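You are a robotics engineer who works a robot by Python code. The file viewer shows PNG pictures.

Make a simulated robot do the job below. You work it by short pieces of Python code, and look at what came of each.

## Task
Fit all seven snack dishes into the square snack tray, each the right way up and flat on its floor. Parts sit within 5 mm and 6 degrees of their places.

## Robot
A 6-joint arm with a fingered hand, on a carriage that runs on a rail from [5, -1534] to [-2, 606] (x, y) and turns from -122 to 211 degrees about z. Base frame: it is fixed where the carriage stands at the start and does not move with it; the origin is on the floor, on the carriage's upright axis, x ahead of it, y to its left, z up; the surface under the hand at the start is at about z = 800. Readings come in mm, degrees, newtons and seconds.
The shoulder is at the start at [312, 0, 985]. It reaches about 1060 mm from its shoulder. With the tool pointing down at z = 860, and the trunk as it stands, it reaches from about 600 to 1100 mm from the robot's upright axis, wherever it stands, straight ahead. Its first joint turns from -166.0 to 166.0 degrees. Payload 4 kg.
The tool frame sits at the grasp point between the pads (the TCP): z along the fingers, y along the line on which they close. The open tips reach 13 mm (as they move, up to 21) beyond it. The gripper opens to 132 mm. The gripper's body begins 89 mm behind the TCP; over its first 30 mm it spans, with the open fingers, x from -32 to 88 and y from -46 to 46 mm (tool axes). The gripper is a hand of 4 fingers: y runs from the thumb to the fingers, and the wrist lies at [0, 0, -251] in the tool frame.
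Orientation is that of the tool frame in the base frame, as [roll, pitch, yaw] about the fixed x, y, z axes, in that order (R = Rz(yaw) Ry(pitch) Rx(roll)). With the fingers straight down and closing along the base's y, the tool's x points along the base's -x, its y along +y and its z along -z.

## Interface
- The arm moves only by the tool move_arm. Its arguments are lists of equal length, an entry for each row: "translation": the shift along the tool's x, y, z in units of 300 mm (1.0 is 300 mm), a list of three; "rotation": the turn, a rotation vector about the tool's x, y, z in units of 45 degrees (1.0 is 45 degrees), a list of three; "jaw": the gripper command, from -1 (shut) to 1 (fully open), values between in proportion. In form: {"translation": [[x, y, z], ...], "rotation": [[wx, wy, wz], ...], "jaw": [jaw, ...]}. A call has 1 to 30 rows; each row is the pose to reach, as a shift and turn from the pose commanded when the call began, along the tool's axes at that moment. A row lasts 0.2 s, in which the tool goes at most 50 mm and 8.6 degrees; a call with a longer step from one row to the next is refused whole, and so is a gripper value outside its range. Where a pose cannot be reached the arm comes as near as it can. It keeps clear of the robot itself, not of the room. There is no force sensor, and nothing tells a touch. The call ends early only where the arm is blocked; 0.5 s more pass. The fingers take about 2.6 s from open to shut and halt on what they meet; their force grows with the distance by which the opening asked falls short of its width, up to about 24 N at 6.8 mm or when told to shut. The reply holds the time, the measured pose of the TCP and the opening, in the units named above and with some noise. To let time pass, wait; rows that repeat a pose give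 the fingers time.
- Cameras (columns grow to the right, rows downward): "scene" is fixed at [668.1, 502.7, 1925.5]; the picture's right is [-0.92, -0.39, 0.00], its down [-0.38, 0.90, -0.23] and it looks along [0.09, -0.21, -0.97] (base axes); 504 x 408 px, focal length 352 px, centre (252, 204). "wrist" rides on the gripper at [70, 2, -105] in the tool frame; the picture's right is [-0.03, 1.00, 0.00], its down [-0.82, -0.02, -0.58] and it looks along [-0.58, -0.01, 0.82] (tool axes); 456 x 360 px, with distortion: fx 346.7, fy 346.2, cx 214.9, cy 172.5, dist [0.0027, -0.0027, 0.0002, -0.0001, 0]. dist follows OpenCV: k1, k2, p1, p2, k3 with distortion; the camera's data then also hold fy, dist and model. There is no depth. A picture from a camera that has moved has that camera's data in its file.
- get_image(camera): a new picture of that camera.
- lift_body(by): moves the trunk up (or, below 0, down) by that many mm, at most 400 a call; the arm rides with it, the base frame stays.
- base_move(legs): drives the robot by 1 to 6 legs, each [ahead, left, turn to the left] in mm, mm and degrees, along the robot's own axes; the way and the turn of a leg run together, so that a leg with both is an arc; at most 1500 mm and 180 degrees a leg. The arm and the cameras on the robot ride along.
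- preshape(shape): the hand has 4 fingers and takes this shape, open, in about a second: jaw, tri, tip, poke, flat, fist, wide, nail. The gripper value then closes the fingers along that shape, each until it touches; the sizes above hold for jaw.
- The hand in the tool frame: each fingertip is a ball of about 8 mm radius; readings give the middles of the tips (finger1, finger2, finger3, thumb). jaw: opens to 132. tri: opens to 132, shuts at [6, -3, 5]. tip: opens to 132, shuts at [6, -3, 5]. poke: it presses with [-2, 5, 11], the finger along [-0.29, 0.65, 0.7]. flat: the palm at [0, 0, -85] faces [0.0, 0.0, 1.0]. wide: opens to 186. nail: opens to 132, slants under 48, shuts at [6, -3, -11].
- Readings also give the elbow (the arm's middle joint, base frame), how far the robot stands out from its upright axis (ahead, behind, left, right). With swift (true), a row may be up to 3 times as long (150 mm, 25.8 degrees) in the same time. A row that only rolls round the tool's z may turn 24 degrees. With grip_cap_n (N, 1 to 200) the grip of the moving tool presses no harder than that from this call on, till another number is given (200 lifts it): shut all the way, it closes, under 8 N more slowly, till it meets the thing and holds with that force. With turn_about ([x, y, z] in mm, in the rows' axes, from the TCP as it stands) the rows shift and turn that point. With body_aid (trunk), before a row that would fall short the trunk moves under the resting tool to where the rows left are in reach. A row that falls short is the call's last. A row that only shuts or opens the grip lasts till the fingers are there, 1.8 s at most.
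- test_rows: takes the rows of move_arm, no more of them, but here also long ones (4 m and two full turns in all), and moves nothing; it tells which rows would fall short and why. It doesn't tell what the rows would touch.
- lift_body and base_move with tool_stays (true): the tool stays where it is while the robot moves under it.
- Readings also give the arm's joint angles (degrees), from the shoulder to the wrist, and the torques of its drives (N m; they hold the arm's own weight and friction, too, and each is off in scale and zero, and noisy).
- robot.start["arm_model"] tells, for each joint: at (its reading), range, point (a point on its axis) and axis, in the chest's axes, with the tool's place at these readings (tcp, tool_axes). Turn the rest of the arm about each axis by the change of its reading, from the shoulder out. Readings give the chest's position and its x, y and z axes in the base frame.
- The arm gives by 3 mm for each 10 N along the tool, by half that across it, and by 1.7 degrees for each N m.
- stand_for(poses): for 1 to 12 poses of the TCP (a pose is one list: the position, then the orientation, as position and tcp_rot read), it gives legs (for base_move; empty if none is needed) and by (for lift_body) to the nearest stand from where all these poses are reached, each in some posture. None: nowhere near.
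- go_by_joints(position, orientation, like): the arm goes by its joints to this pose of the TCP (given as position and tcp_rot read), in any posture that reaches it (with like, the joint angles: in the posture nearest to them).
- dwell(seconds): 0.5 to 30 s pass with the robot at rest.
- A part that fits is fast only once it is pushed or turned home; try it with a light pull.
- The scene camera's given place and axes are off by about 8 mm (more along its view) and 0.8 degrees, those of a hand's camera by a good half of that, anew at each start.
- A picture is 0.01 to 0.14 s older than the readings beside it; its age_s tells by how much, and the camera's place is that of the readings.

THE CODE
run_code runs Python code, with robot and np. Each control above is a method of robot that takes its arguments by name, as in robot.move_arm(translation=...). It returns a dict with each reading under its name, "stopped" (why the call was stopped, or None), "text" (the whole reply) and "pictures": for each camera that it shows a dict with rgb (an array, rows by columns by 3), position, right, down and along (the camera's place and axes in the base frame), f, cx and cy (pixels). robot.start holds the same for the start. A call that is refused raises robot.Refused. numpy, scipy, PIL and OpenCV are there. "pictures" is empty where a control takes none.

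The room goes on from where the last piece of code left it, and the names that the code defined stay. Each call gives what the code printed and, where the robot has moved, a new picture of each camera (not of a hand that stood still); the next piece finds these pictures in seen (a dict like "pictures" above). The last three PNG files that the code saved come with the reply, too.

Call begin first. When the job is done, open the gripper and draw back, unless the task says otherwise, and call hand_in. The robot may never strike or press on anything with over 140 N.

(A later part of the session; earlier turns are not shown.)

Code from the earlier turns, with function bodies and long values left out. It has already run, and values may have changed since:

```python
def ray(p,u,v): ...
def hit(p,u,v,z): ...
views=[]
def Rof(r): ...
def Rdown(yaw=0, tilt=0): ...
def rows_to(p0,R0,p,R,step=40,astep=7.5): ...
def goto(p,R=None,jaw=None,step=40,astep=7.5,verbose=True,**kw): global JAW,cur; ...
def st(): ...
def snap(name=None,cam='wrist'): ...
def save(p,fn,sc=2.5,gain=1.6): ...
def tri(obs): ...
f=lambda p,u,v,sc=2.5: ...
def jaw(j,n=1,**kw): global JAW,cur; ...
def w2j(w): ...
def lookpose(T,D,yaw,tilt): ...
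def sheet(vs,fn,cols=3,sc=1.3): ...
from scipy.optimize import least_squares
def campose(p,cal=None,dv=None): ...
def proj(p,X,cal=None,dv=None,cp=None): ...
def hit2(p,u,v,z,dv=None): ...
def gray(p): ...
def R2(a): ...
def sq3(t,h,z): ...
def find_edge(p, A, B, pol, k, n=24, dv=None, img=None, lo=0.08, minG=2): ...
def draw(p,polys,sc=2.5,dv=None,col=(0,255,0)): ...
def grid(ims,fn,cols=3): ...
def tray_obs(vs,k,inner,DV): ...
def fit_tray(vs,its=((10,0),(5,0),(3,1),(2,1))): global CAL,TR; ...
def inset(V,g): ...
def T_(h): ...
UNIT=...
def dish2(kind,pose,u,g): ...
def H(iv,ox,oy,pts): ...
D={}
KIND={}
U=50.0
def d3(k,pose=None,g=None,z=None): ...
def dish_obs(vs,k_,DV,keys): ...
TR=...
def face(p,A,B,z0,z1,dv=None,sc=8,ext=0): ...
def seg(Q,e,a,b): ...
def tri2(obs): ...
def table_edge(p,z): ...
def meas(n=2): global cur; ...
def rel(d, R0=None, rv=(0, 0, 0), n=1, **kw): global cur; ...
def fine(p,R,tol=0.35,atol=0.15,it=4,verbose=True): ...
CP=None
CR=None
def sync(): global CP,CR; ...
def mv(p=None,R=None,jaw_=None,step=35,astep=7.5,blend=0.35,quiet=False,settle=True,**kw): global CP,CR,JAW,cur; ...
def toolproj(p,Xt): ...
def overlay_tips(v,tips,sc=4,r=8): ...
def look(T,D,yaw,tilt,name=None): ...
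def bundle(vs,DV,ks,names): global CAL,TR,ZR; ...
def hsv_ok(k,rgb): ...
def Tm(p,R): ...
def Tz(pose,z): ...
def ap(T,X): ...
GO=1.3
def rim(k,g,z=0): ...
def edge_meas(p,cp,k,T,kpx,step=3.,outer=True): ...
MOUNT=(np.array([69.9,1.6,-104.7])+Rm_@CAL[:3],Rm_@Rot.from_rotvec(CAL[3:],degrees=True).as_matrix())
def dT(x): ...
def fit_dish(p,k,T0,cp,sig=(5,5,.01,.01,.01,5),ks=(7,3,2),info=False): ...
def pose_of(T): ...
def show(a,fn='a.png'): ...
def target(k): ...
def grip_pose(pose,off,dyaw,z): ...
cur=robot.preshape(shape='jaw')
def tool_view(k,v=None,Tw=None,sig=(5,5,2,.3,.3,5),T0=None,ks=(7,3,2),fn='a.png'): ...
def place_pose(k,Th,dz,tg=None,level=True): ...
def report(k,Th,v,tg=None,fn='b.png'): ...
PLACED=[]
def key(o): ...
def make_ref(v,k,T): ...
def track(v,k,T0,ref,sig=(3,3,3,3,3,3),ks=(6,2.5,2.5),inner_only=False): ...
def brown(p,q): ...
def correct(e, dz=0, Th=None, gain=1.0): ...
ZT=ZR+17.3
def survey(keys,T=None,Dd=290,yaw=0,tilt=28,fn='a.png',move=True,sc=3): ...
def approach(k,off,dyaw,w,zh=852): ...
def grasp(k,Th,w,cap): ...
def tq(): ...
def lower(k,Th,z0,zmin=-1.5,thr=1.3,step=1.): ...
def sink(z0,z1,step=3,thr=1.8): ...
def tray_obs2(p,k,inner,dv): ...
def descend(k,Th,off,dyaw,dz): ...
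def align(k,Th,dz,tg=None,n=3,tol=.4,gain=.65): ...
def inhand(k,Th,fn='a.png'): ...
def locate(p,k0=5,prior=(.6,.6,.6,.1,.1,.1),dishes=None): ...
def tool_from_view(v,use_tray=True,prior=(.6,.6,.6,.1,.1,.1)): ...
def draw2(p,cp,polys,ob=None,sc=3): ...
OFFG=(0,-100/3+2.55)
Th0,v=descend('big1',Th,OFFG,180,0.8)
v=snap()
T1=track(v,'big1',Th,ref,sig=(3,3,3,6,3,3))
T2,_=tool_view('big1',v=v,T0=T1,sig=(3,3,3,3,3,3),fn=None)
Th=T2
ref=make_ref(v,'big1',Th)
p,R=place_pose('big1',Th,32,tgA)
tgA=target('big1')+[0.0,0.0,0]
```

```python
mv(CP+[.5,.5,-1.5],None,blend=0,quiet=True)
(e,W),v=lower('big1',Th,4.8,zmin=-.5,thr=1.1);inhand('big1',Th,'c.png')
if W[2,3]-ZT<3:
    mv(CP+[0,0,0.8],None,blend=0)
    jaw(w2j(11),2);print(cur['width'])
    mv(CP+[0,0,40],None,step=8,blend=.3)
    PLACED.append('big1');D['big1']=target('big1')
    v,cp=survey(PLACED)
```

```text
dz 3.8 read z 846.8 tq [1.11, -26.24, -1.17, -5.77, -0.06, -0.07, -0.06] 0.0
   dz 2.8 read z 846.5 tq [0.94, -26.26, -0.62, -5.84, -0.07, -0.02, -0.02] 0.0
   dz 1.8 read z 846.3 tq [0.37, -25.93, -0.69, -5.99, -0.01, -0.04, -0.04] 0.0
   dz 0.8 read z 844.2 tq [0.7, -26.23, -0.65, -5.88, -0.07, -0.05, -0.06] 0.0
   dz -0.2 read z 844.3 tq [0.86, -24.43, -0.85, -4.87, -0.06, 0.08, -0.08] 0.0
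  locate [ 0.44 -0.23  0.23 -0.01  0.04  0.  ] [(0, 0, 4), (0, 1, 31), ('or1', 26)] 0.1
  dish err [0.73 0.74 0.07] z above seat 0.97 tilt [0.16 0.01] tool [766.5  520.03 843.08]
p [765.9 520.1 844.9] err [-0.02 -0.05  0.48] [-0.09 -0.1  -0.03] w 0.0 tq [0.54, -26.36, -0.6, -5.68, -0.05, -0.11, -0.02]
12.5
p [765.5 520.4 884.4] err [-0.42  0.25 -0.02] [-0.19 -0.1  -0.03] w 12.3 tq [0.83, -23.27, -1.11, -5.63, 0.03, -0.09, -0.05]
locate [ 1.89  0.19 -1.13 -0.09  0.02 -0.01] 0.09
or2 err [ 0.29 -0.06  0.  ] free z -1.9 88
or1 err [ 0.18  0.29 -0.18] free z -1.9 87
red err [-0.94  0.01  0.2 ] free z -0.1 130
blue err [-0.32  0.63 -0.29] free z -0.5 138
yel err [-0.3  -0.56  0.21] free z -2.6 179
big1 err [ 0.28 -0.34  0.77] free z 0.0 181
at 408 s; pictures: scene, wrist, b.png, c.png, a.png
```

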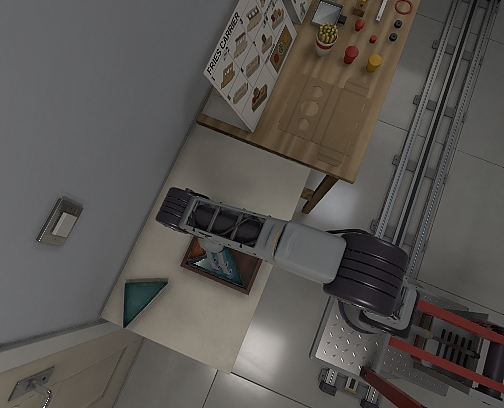

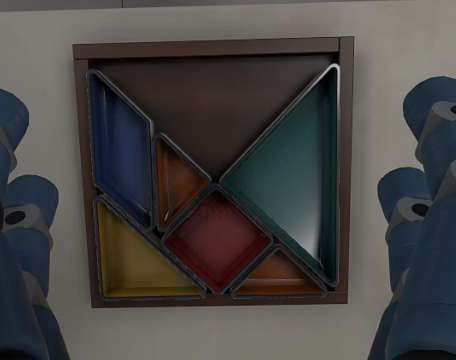

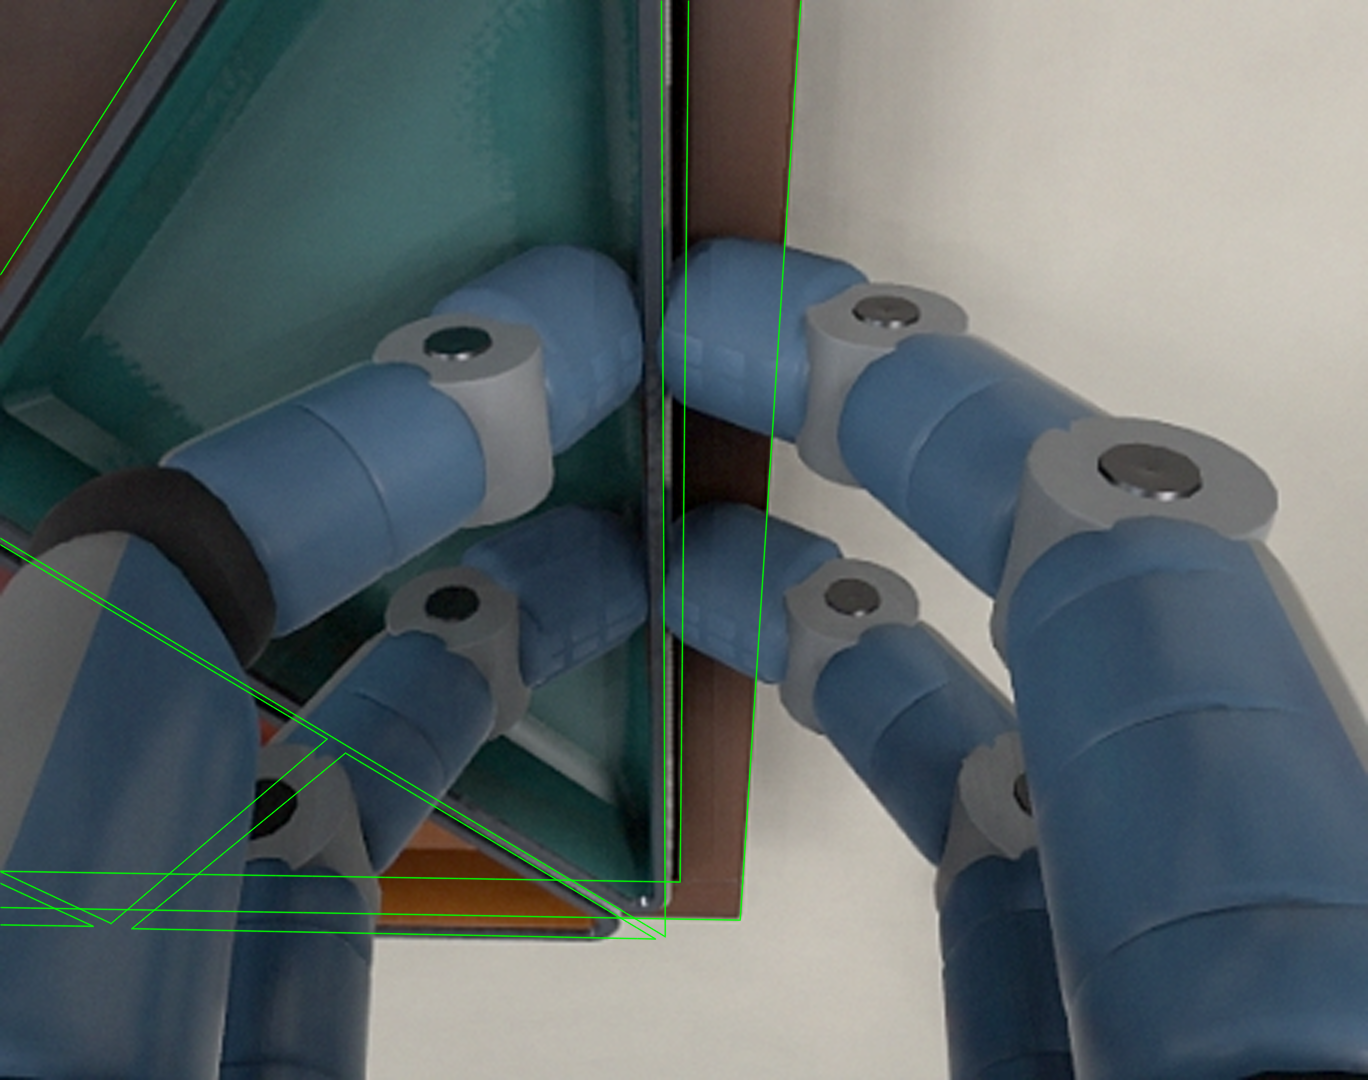

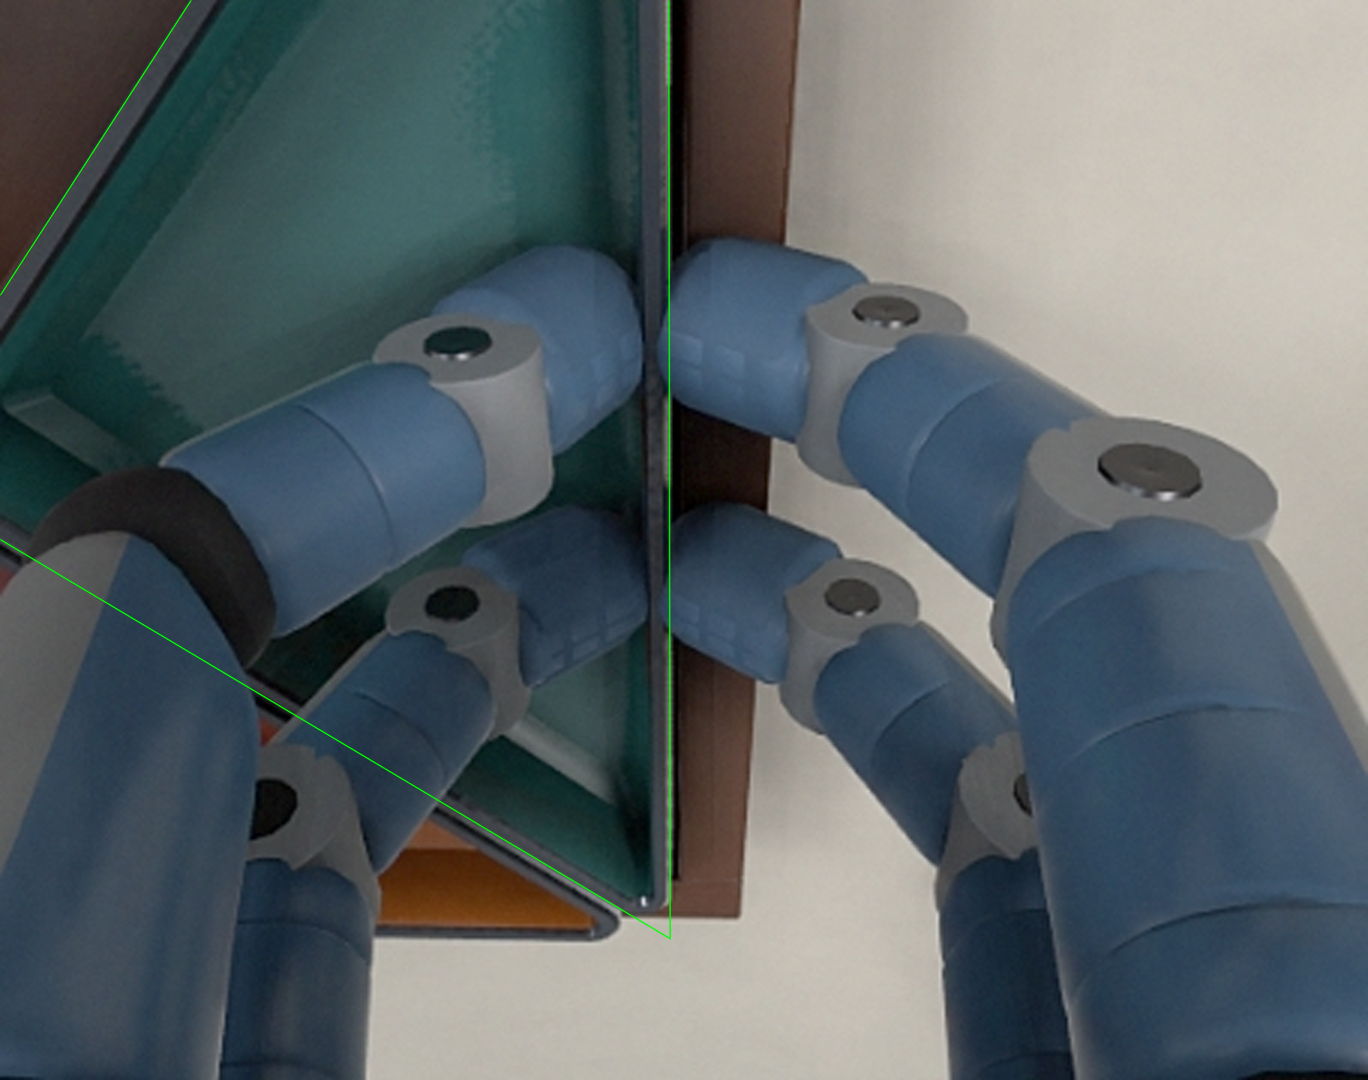

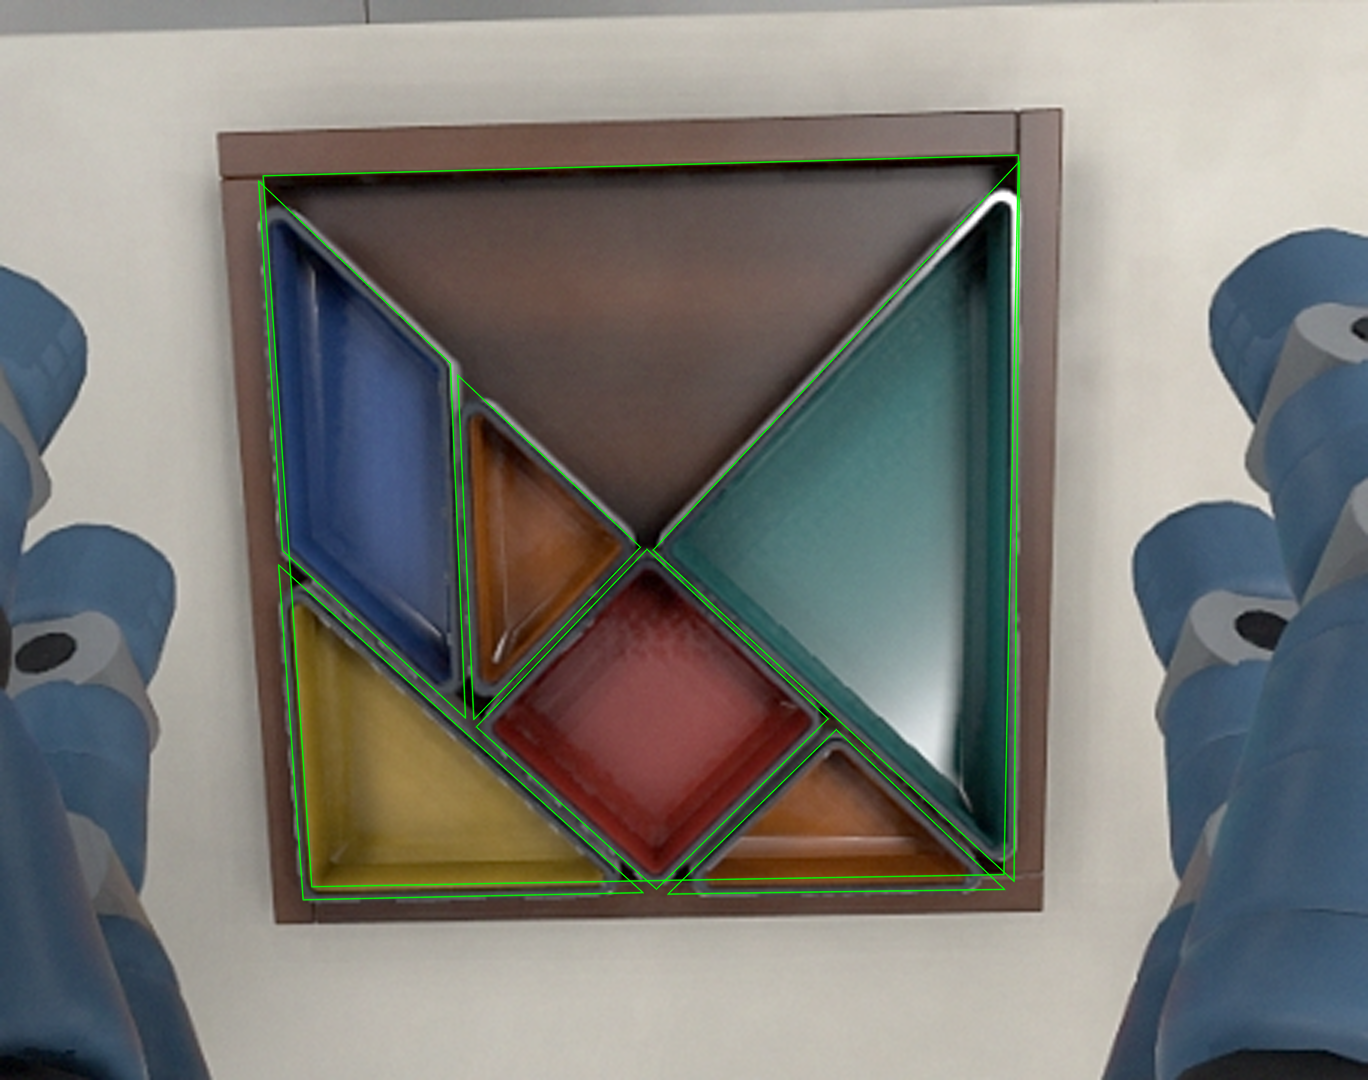

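```python
def multi(vl,keys,zfree=False):
    cps=[]
    for v in vl:
        dv,n,e=locate(v);cps.append(campose(v,None,dv))
    out={}
    for k in keys:
        T0=Tz(D[k],ZT);x=np.zeros(6);sig=np.array([3,3,5,5,5,3]) if zfree else np.array([3,3,1e-3,1e-3,1e-3,3])
        for kk in (3,2):
            obs=[]
            for v,cp in zip(vl,cps):
                ob=edge_meas(v,cp,k,T0@dT(x),kk,outer=False)
                g=gray(v);ob=[o for o in ob if g[int(round(o[2][1]+2*o[3][1])),int(round(o[2][0]+2*o[3][0]))]<110]
                if ob: obs.append((v,cp,np.array([o[1] for o in ob]),np.array([o[2] for o in ob]),np.array([o[3] for o in ob])))
            so=least_squares(lambda y:np.concatenate([((proj(v,ap(T0@dT(y*sig),X),cp=cp)-uv)*nn).sum(1)/.5 for v,cp,X,uv,nn in obs]+[y]),x/sig,loss='soft_l1');x=so.x*sig
        T=T0@dT(x);e=pose_of(T)-target(k);e[2]=(e[2]+180)%360-180
        print(k,'err',e,'dz',round(x[2],2),'tilt',x[3:5],'n',len(so.fun),'med',round(np.median(np.abs(so.fun))*.5,2));out[k]=pose_of(T)
    return out,cps
vl=[v]
for yaw,tilt,Dd in [(55,12,300),(-50,12,300),(-130,12,300),(-180,15,300)]:
    vl.append(look([760,423,835],Dd,yaw,tilt))
multi(vl,PLACED,True);print()
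out,cps=multi(vl,PLACED)
D.update(out)
grid([draw2(v,cp,[ap(Tz(D[k],ZT),rim(k,GO)) for k in PLACED],None,2) for v,cp in list(zip(vl,cps))[1:]],'a.png',2)
```

```text
or2 err [ 0.16 -0.21  0.16] dz 0.51 tilt [2.03 0.11] n 266 med 0.15
or1 err [ 0.21  0.19 -0.17] dz 0.8 tilt [1.7  0.39] n 277 med 0.16
red err [-0.72 -0.04  0.01] dz 0.47 tilt [-0.46  0.63] n 366 med 0.16
blue err [-0.43  0.38 -0.51] dz 0.58 tilt [0.96 0.65] n 336 med 0.19
yel err [-0.31 -0.73  0.13] dz 0.54 tilt [-1.31  0.14] n 434 med 0.23
big1 err [ 0.34 -0.2   0.68] dz 0.44 tilt [ 0.18 -0.15] n 525 med 0.18

or2 err [ 0.19 -0.21  0.15] dz 0.0 tilt [ 0. -0.] n 267 med 0.12
or1 err [ 0.34  0.26 -0.13] dz 0.0 tilt [0. 0.] n 278 med 0.18
red err [-0.71 -0.06  0.02] dz 0.0 tilt [-0.  0.] n 366 med 0.12
blue err [-0.47  0.29 -0.44] dz 0.0 tilt [0. 0.] n 337 med 0.2
yel err [-0.17 -0.84  0.1 ] dz 0.0 tilt [-0.  0.] n 433 med 0.2
big1 err [ 0.33 -0.19  0.67] dz 0.0 tilt [-0. -0.] n 526 med 0.19
at 419 s; pictures: scene, wrist, a.png
```

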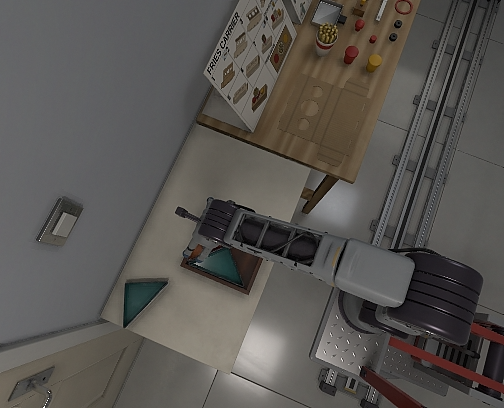

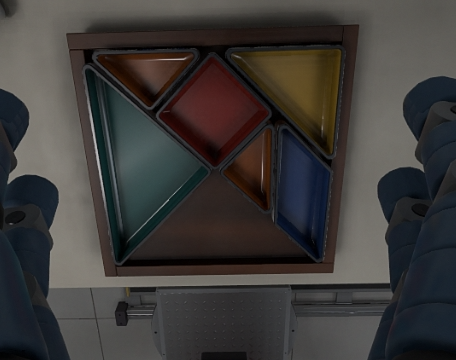

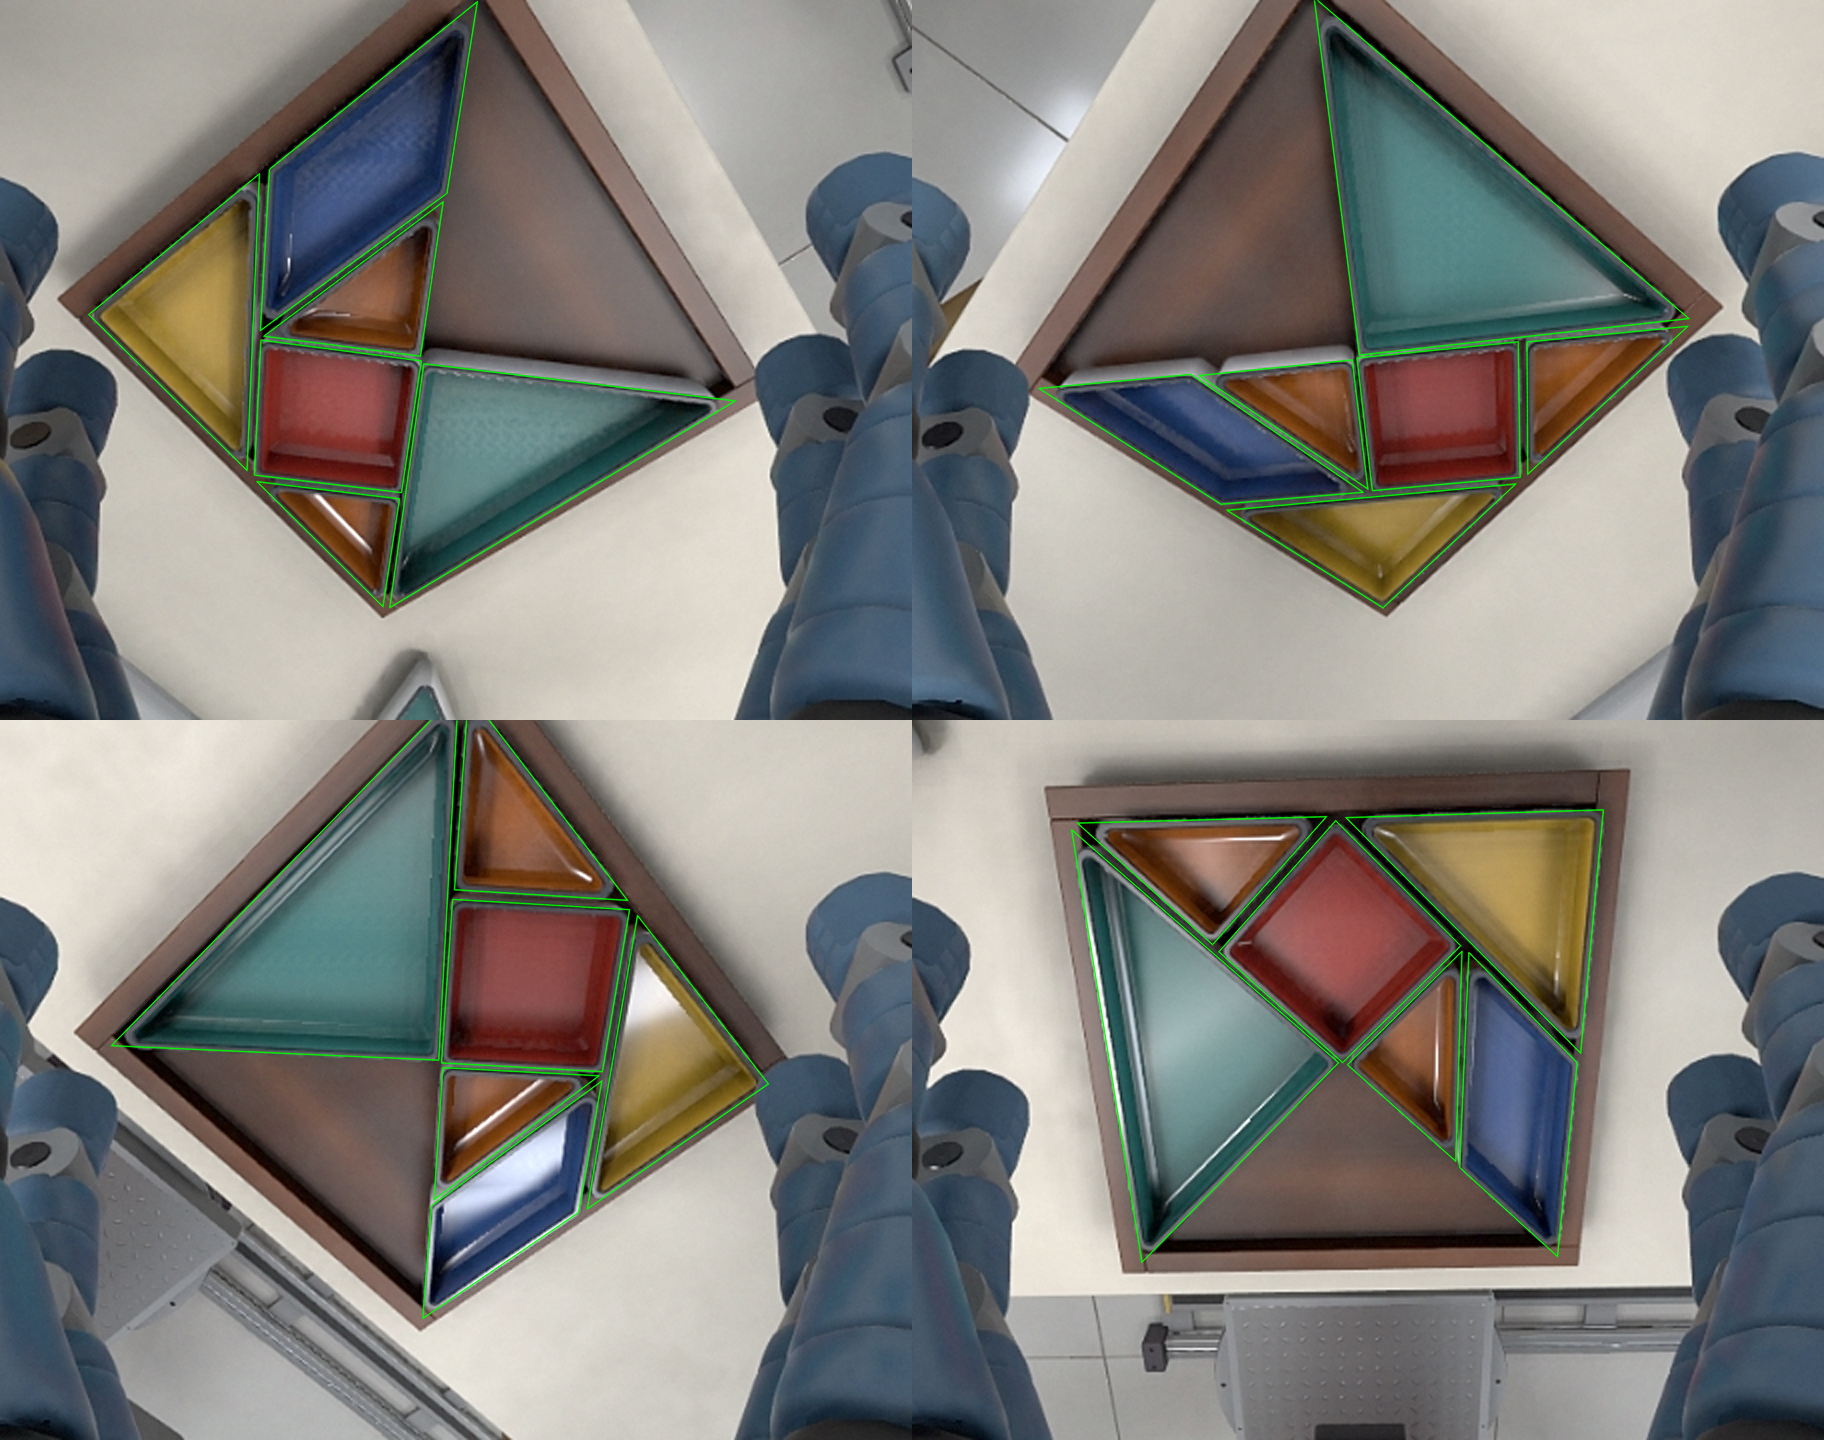

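```python
from scipy.optimize import minimize
def outline(k,pose,r=4.,n=8):
    V=inset(UNIT[KIND[k]]*U,GO+r)@R2(pose[2]).T+pose[:2];return V
def segd(P_,A,B):
    t=np.clip(((P_-A)@(B-A))/((B-A)@(B-A)),0,1);return np.linalg.norm(P_-(A+t[:,None]*(B-A)),axis=1)
def pdist(V1,V2): return min(min(segd(V1,V2[i-1],V2[i]).min() for i in range(len(V2))),min(segd(V2,V1[i-1],V1[i]).min() for i in range(len(V1))))
def clear(pose):
    V=outline('big2',pose);c={k:pdist(V,outline(k,D[k]))-8 for k in PLACED}
    c['tray']=TR[4]-np.abs((V-TR[:2])@R2(TR[2])).max()-4;return c
so=minimize(lambda x:-min(clear(target('big2')+x).values()),[0,0,0],method='Nelder-Mead',options={'initial_simplex':[[0,0,0],[.5,0,0],[0,.5,0],[0,0,.3]]})
print(so.x,clear(target('big2')+so.x),clear(target('big2')))
tgB=target('big2')+so.x
mv([800,520,960],Rdown(-110,0),quiet=True,blend=.6)
Th,v=approach('big2',OFFG,0,14,zh=852)
Tw=Tm(CP,CR)@Th;print(pose_of(Tw),Tw[2,3],cur['joint angles'])
```

```text
[-0.53  0.1   0.01] {'or2': np.float64(3.2947575561480935), 'or1': np.float64(74.8204996412993), 'red': np.float64(6.809145788472222), 'blue': np.float64(2.056516288378699), 'yel': np.float64(74.24299923144794), 'big1': np.float64(2.056525077375065), 'tray': np.float64(2.056515052350022)} {'or2': np.float64(2.839590053387596), 'or1': np.float64(74.469593261303), 'red': np.float64(6.278949502345336), 'blue': np.float64(1.6180974505856192), 'yel': np.float64(73.78789609499367), 'big1': np.float64(1.746662879400704), 'tray': np.float64(2.5971919764373865)}
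p [918.7 679.  903.7] err [-0.84 -0.17 -1.3 ] [-0.09  0.03 -0.16] w 23.6 tq [1.07, -37.64, -0.7, -6.68, 0.05, -0.17, -0.05]
p [919.7 679.8 852.9] err [0.16 0.63 0.9 ] [-0.22 -0.03  0.34] w 13.7 tq [0.63, -38.34, -0.63, -6.87, 0.02, -0.09, 0.0]
  fit big2 x [-0.6  -0.21  0.42  0.08 -0.09 -0.16] sd [0.07 0.04 0.23 0.23 0.25 0.06] n [64 32 40] med 0.54
  in tool [-0.13 30.59 28.13] euler(flipped) [-0.02  0.11 -0.5 ]
[ 948.33  668.85 -110.4 ] 824.255339832698 [-23.0, 43.5, 0.0, 77.8, -0.3, 58.8, 43.0]
at 427 s; pictures: scene, wrist, a.png
```

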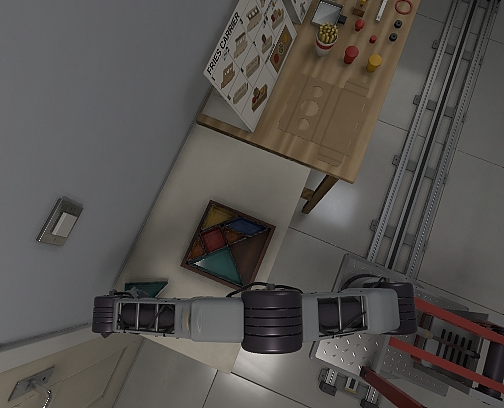

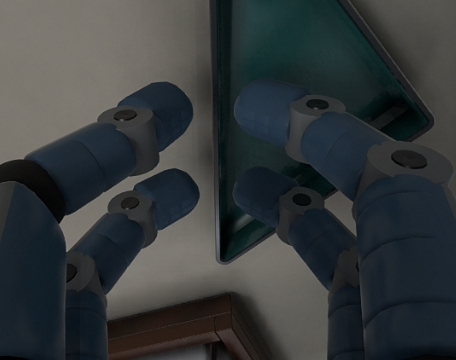

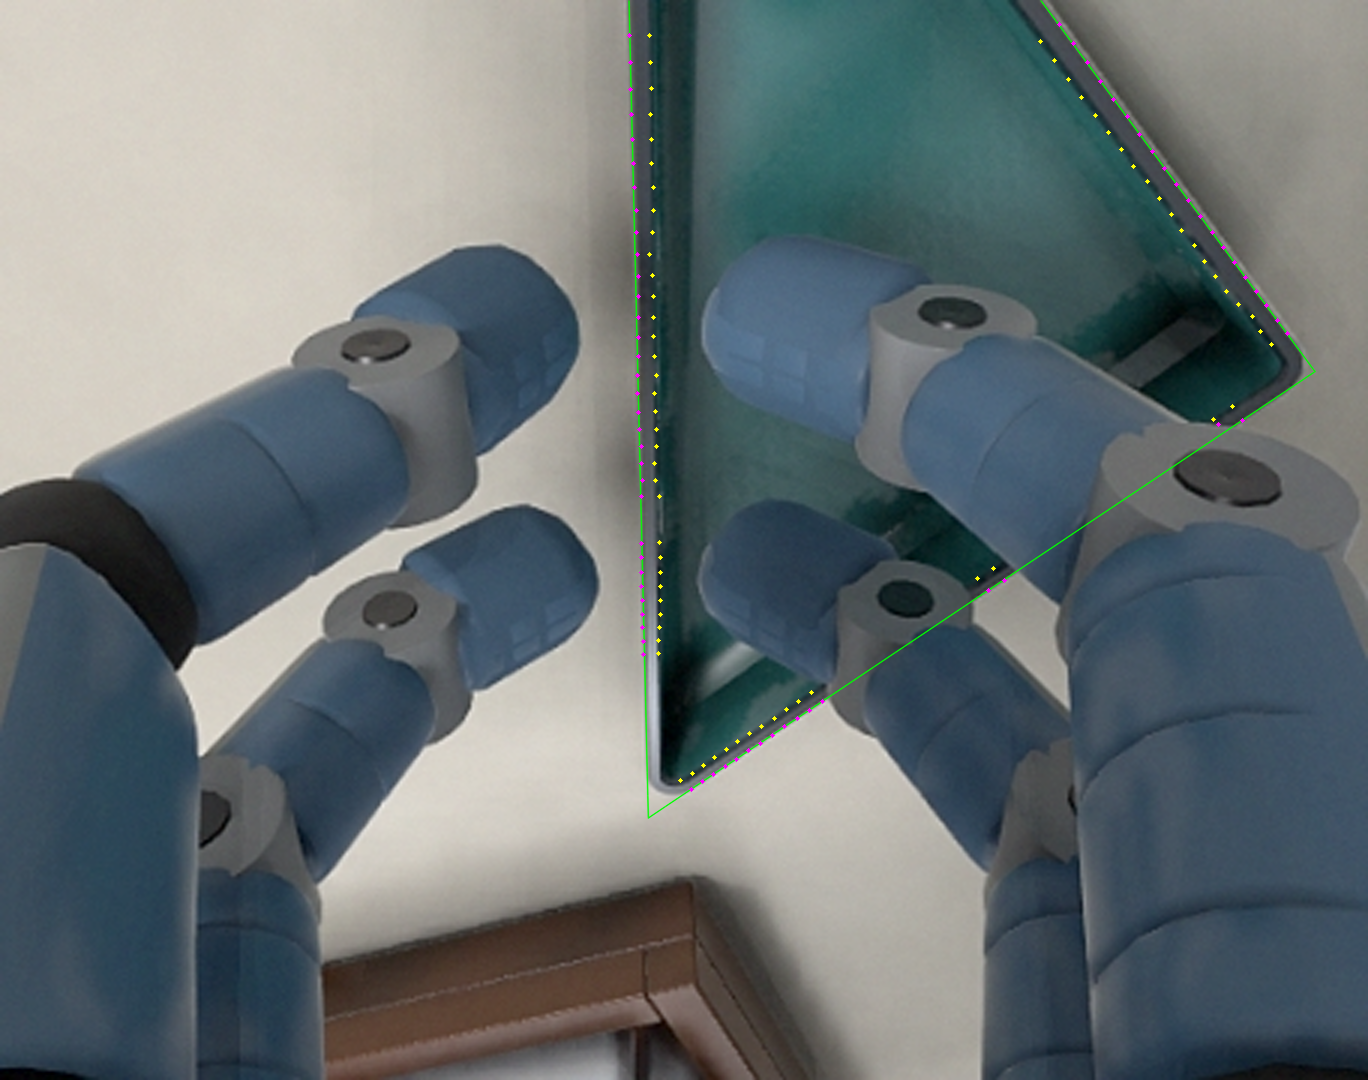

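```python
Th0,v=descend('big2',Th,OFFG,0,0.0)
Th,ref=grasp('big2',Th0,0,30)
mv(CP+[0,0,14],None,step=4,blend=0)
v=snap();T1=track(v,'big2',Th,ref,sig=(3,3,3,6,3,3))
T2,_=tool_view('big2',v=v,T0=T1,sig=(3,3,3,3,3,3),fn=None)
show(draw2(v,MOUNT,[ap(Th,rim('big2',GO))]))
```

```text
p [919.9 679.2 826.3] err [ 0.42 -0.38  1.97] [-0.34  0.23  0.2 ] w 13.7 tq [0.86, -38.62, -0.78, -6.72, 0.02, -0.06, -0.04]
  fit big2 x [-0.53  0.12  0.97  0.    0.    0.21] sd [0.04 0.03 0.12 0.01 0.01 0.04] n [64 32 36] med 0.72
  in tool [ 0.64 30.38  0.86] euler(flipped) [0.1  0.4  0.01]
0.1 [[18.0, 7.8, 5.1], [-18.3, 7.2, 5.4], [-18.0, -6.0, 4.0], [18.5, -6.8, 4.3]]
  fit big2 x [ 0.17 -0.    0.3  -0.   -0.59 -0.46] sd [0.05 0.03 0.11 0.05 0.15 0.04] n [39 34 36] med 0.52
  in tool [ 0.47 30.38  0.56] euler(flipped) [ 0.1  -0.19 -0.45]
p [920.6 679.5 838.2] err [ 1.04 -0.   -0.53] [-0.27  0.19  0.16] w 0.1 tq [0.6, -39.51, -0.73, -7.29, 0.03, -0.18, -0.07]
  track [-0.08  0.13 -1.04 -1.06 -0.34 -0.06] sd [0.09 0.03 0.31 0.32 0.34 0.04] [33 31 34] 0.1
  fit big2 x [ 0.21  0.02  0.62 -0.69  0.77  0.04] sd [0.09 0.03 0.31 0.3  0.34 0.03] n [54 32 38] med 0.52
  in tool [ 0.33 30.55  0.97] euler(flipped) [-1.65  0.23 -0.48]
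at 433 s; pictures: scene, wrist, b.png, a.png
```

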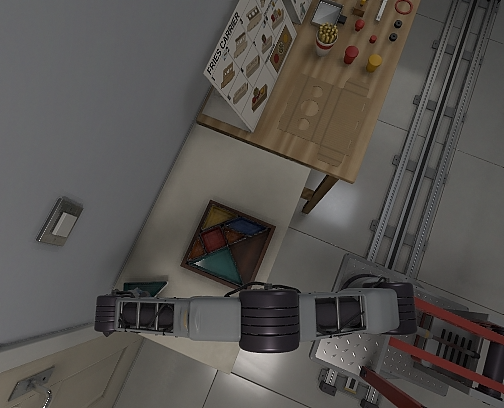

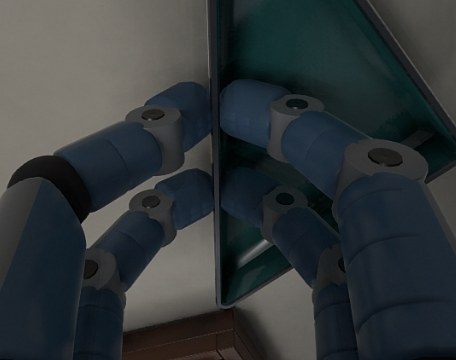

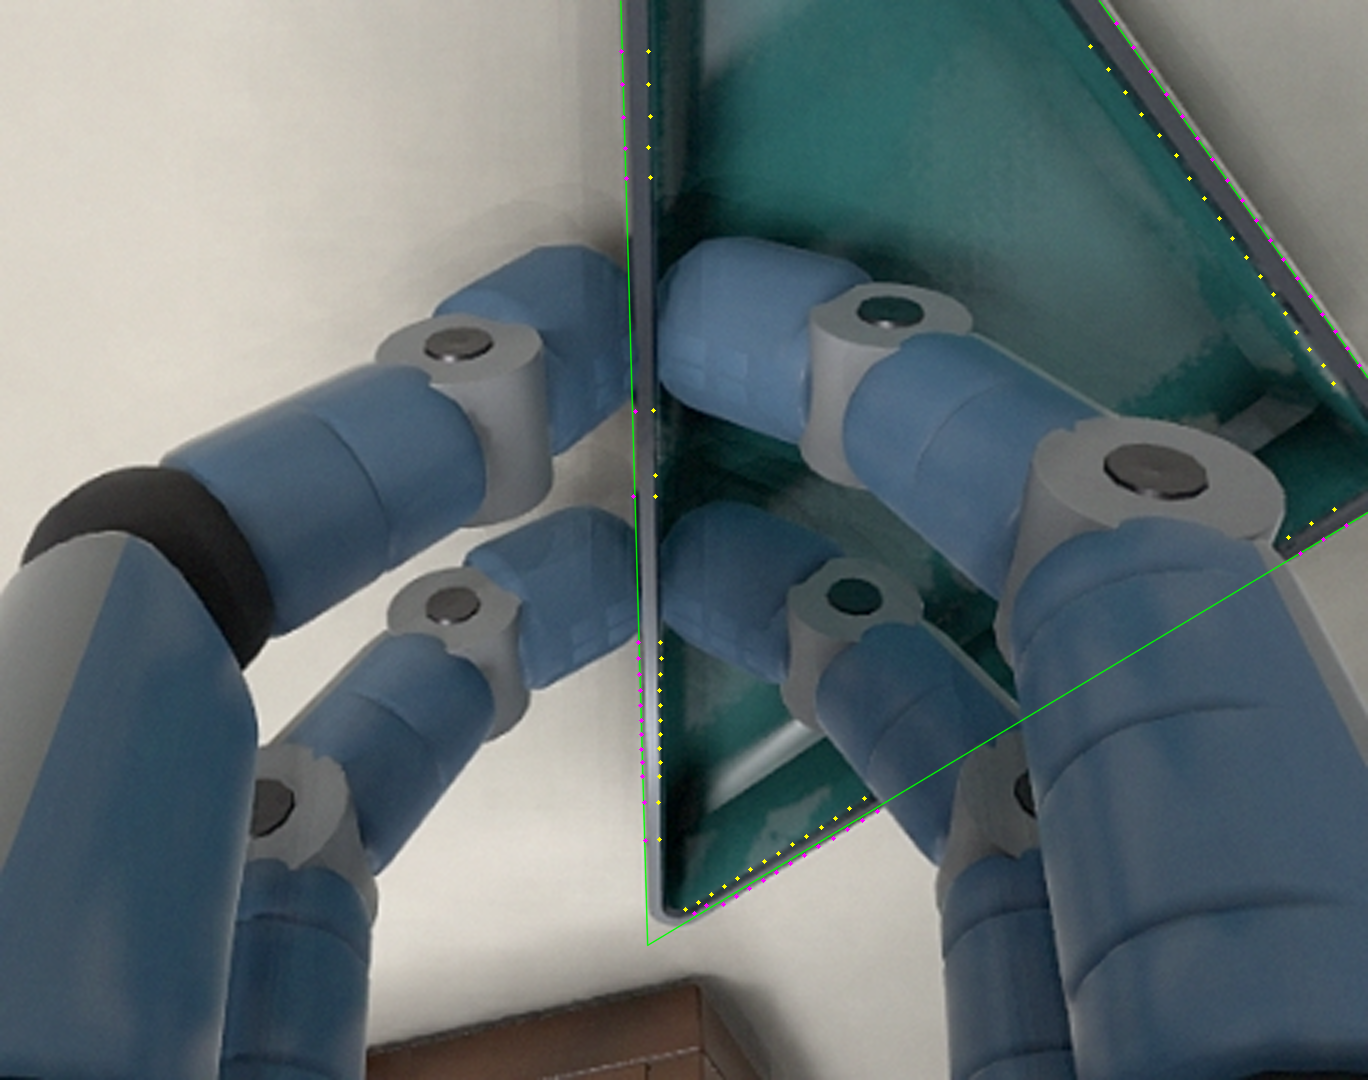

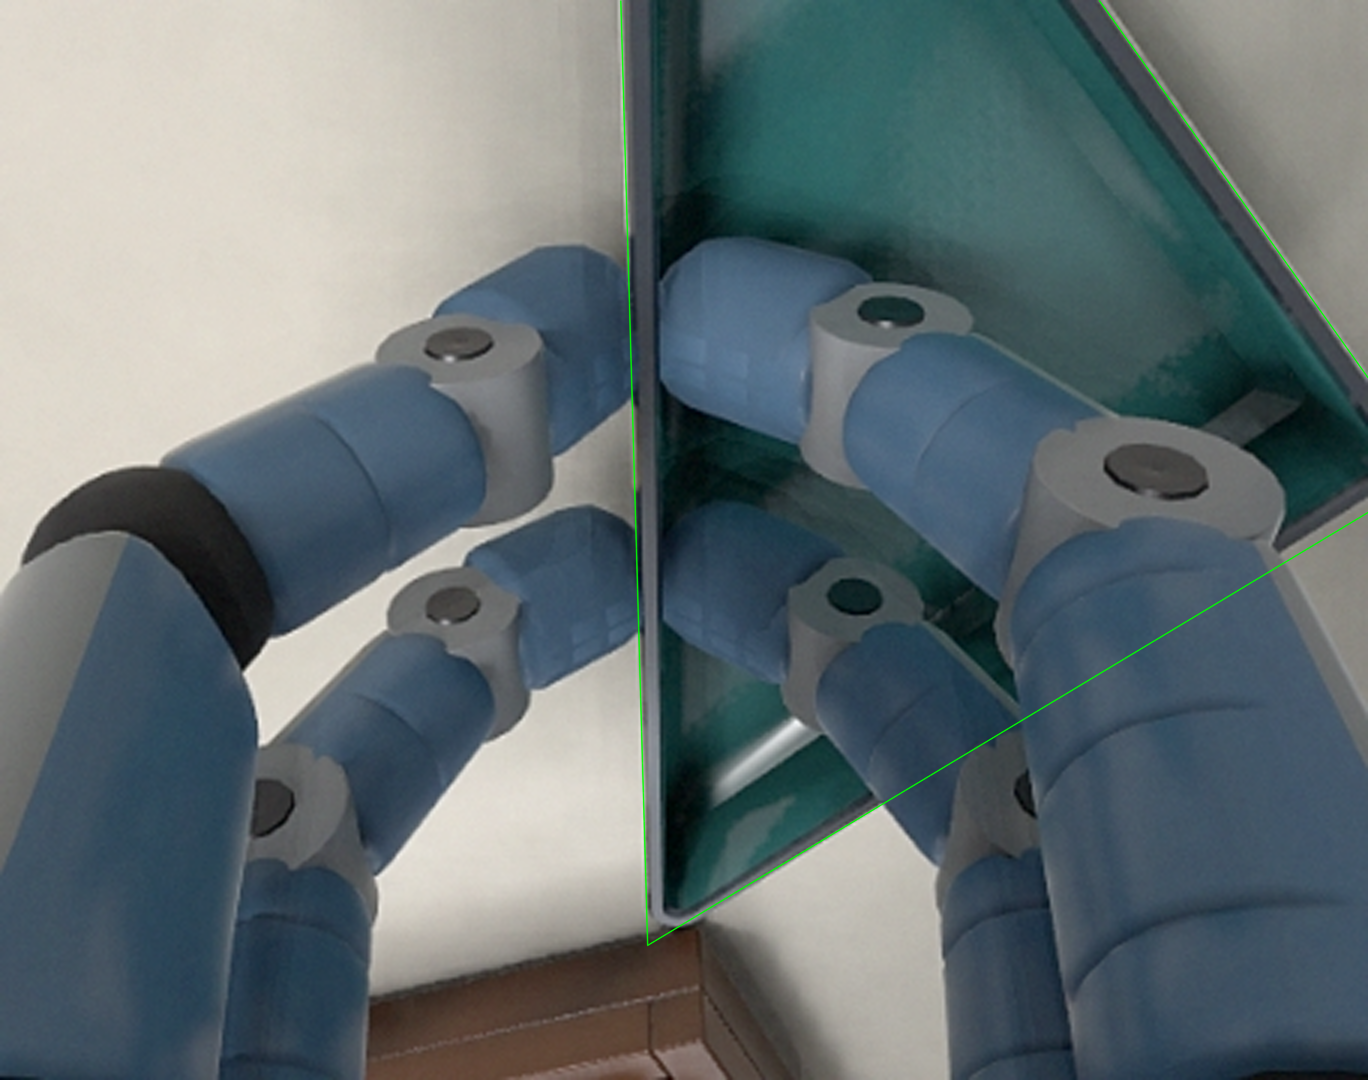

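```python
Th=T2;Th_ref=T2.copy();ref=make_ref(v,'big2',Th)
def sag(v,k='big2'):
    piv=Tm([0,0,5],np.eye(3));x=np.zeros(6);sig=np.array([.1,.2,.2,3,.2,.2])
    F=lambda x:piv@dT(x)@np.linalg.inv(piv)@Th_ref
    for kk in (5,2.5):
        ob=[o for o in edge_meas(v,MOUNT,k,F(x),kk) if key(o) in ref]
        X=np.array([o[1] for o in ob]);nn=np.array([o[3] for o in ob]);uv=np.array([o[2]-ref[key(o)]*o[3] for o in ob])
        so=least_squares(lambda y:np.r_[((proj(v,ap(F(y*sig),X),cp=MOUNT)-uv)*nn).sum(1)/.6,y],x/sig,loss='soft_l1');x=so.x*sig
    print('  sag',x,np.bincount([o[4] for o in ob]),round(np.median(np.abs(so.fun[:-6]))*.6,2));return F(x)
mv(CP+[0,0,68],None,step=14,settle=False,blend=0)
p,R=place_pose('big2',Th,62,tgB);mv(p,R,step=22,astep=5,blend=.6);print(cur['joint angles'])
Th=sag(snap())
p,R=place_pose('big2',Th,32,tgB);mv(p,R,step=10)
Th=sag(snap())
e,W=align('big2',Th,31,tgB,n=2,tol=.4);inhand('big2',Th)
```

```text
p [919.9 679.5 907.2] err [ 0.34 -0.    0.47] [-0.27  0.19  0.16] w 0.1 tq [0.46, -37.68, -0.62, -7.7, -0.02, -0.06, -0.07]
p [665.2 421.4 902.7] err [-0.97 -1.02 -1.11] [-0.06  0.14  0.06] w 0.1 tq [0.67, -15.11, -0.9, -6.62, 0.0, -0.14, 0.0]
[-0.3, 3.7, 0.0, 134.3, -0.4, 40.5, 0.1]
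  sag [-0.01  0.1  -0.51  2.4  -0.31 -0.4 ] [28 30 25] 0.18
p [667.2 421.6 874.1] err [ 1.31 -0.8   0.82] [ 0.11 -0.05 -0.05] w 0.1 tq [0.67, -16.48, -0.73, -5.82, -0.03, -0.24, -0.02]
  sag [-0.09  0.02 -0.13  2.31 -0.64 -0.28] [14 26 20] 0.17
  locate [ 0.35  0.12  3.19 -0.02  0.03 -0.03] [(0, 2, 22), (0, 3, 3), ('or2', 5), ('big1', 15)] 0.09
  dish err [ 0.08 -2.49 -0.21] z above seat 29.86 tilt [ 0.21 -0.14] tool [666.03 420.07 871.42]
  locate [ 0.29 -0.1   3.24  0.    0.01 -0.01] [(0, 2, 22), (0, 3, 3), ('or2', 5), ('big1', 16)] 0.11
  dish err [-0.27 -2.14 -0.2 ] z above seat 29.85 tilt [ 0.15 -0.15] tool [665.68 420.42 871.45]
  locate [ 0.78 -0.4   0.08  0.04  0.06 -0.02] [(0, 2, 21), (0, 3, 3), ('or2', 5)] 0.07
  dish err [ 0.39  1.55 -0.22] z above seat 32.4 tilt [ 0.21 -0.11] tool [666.33 424.12 873.96]
at 442 s; pictures: scene, wrist, b.png, a.png
```

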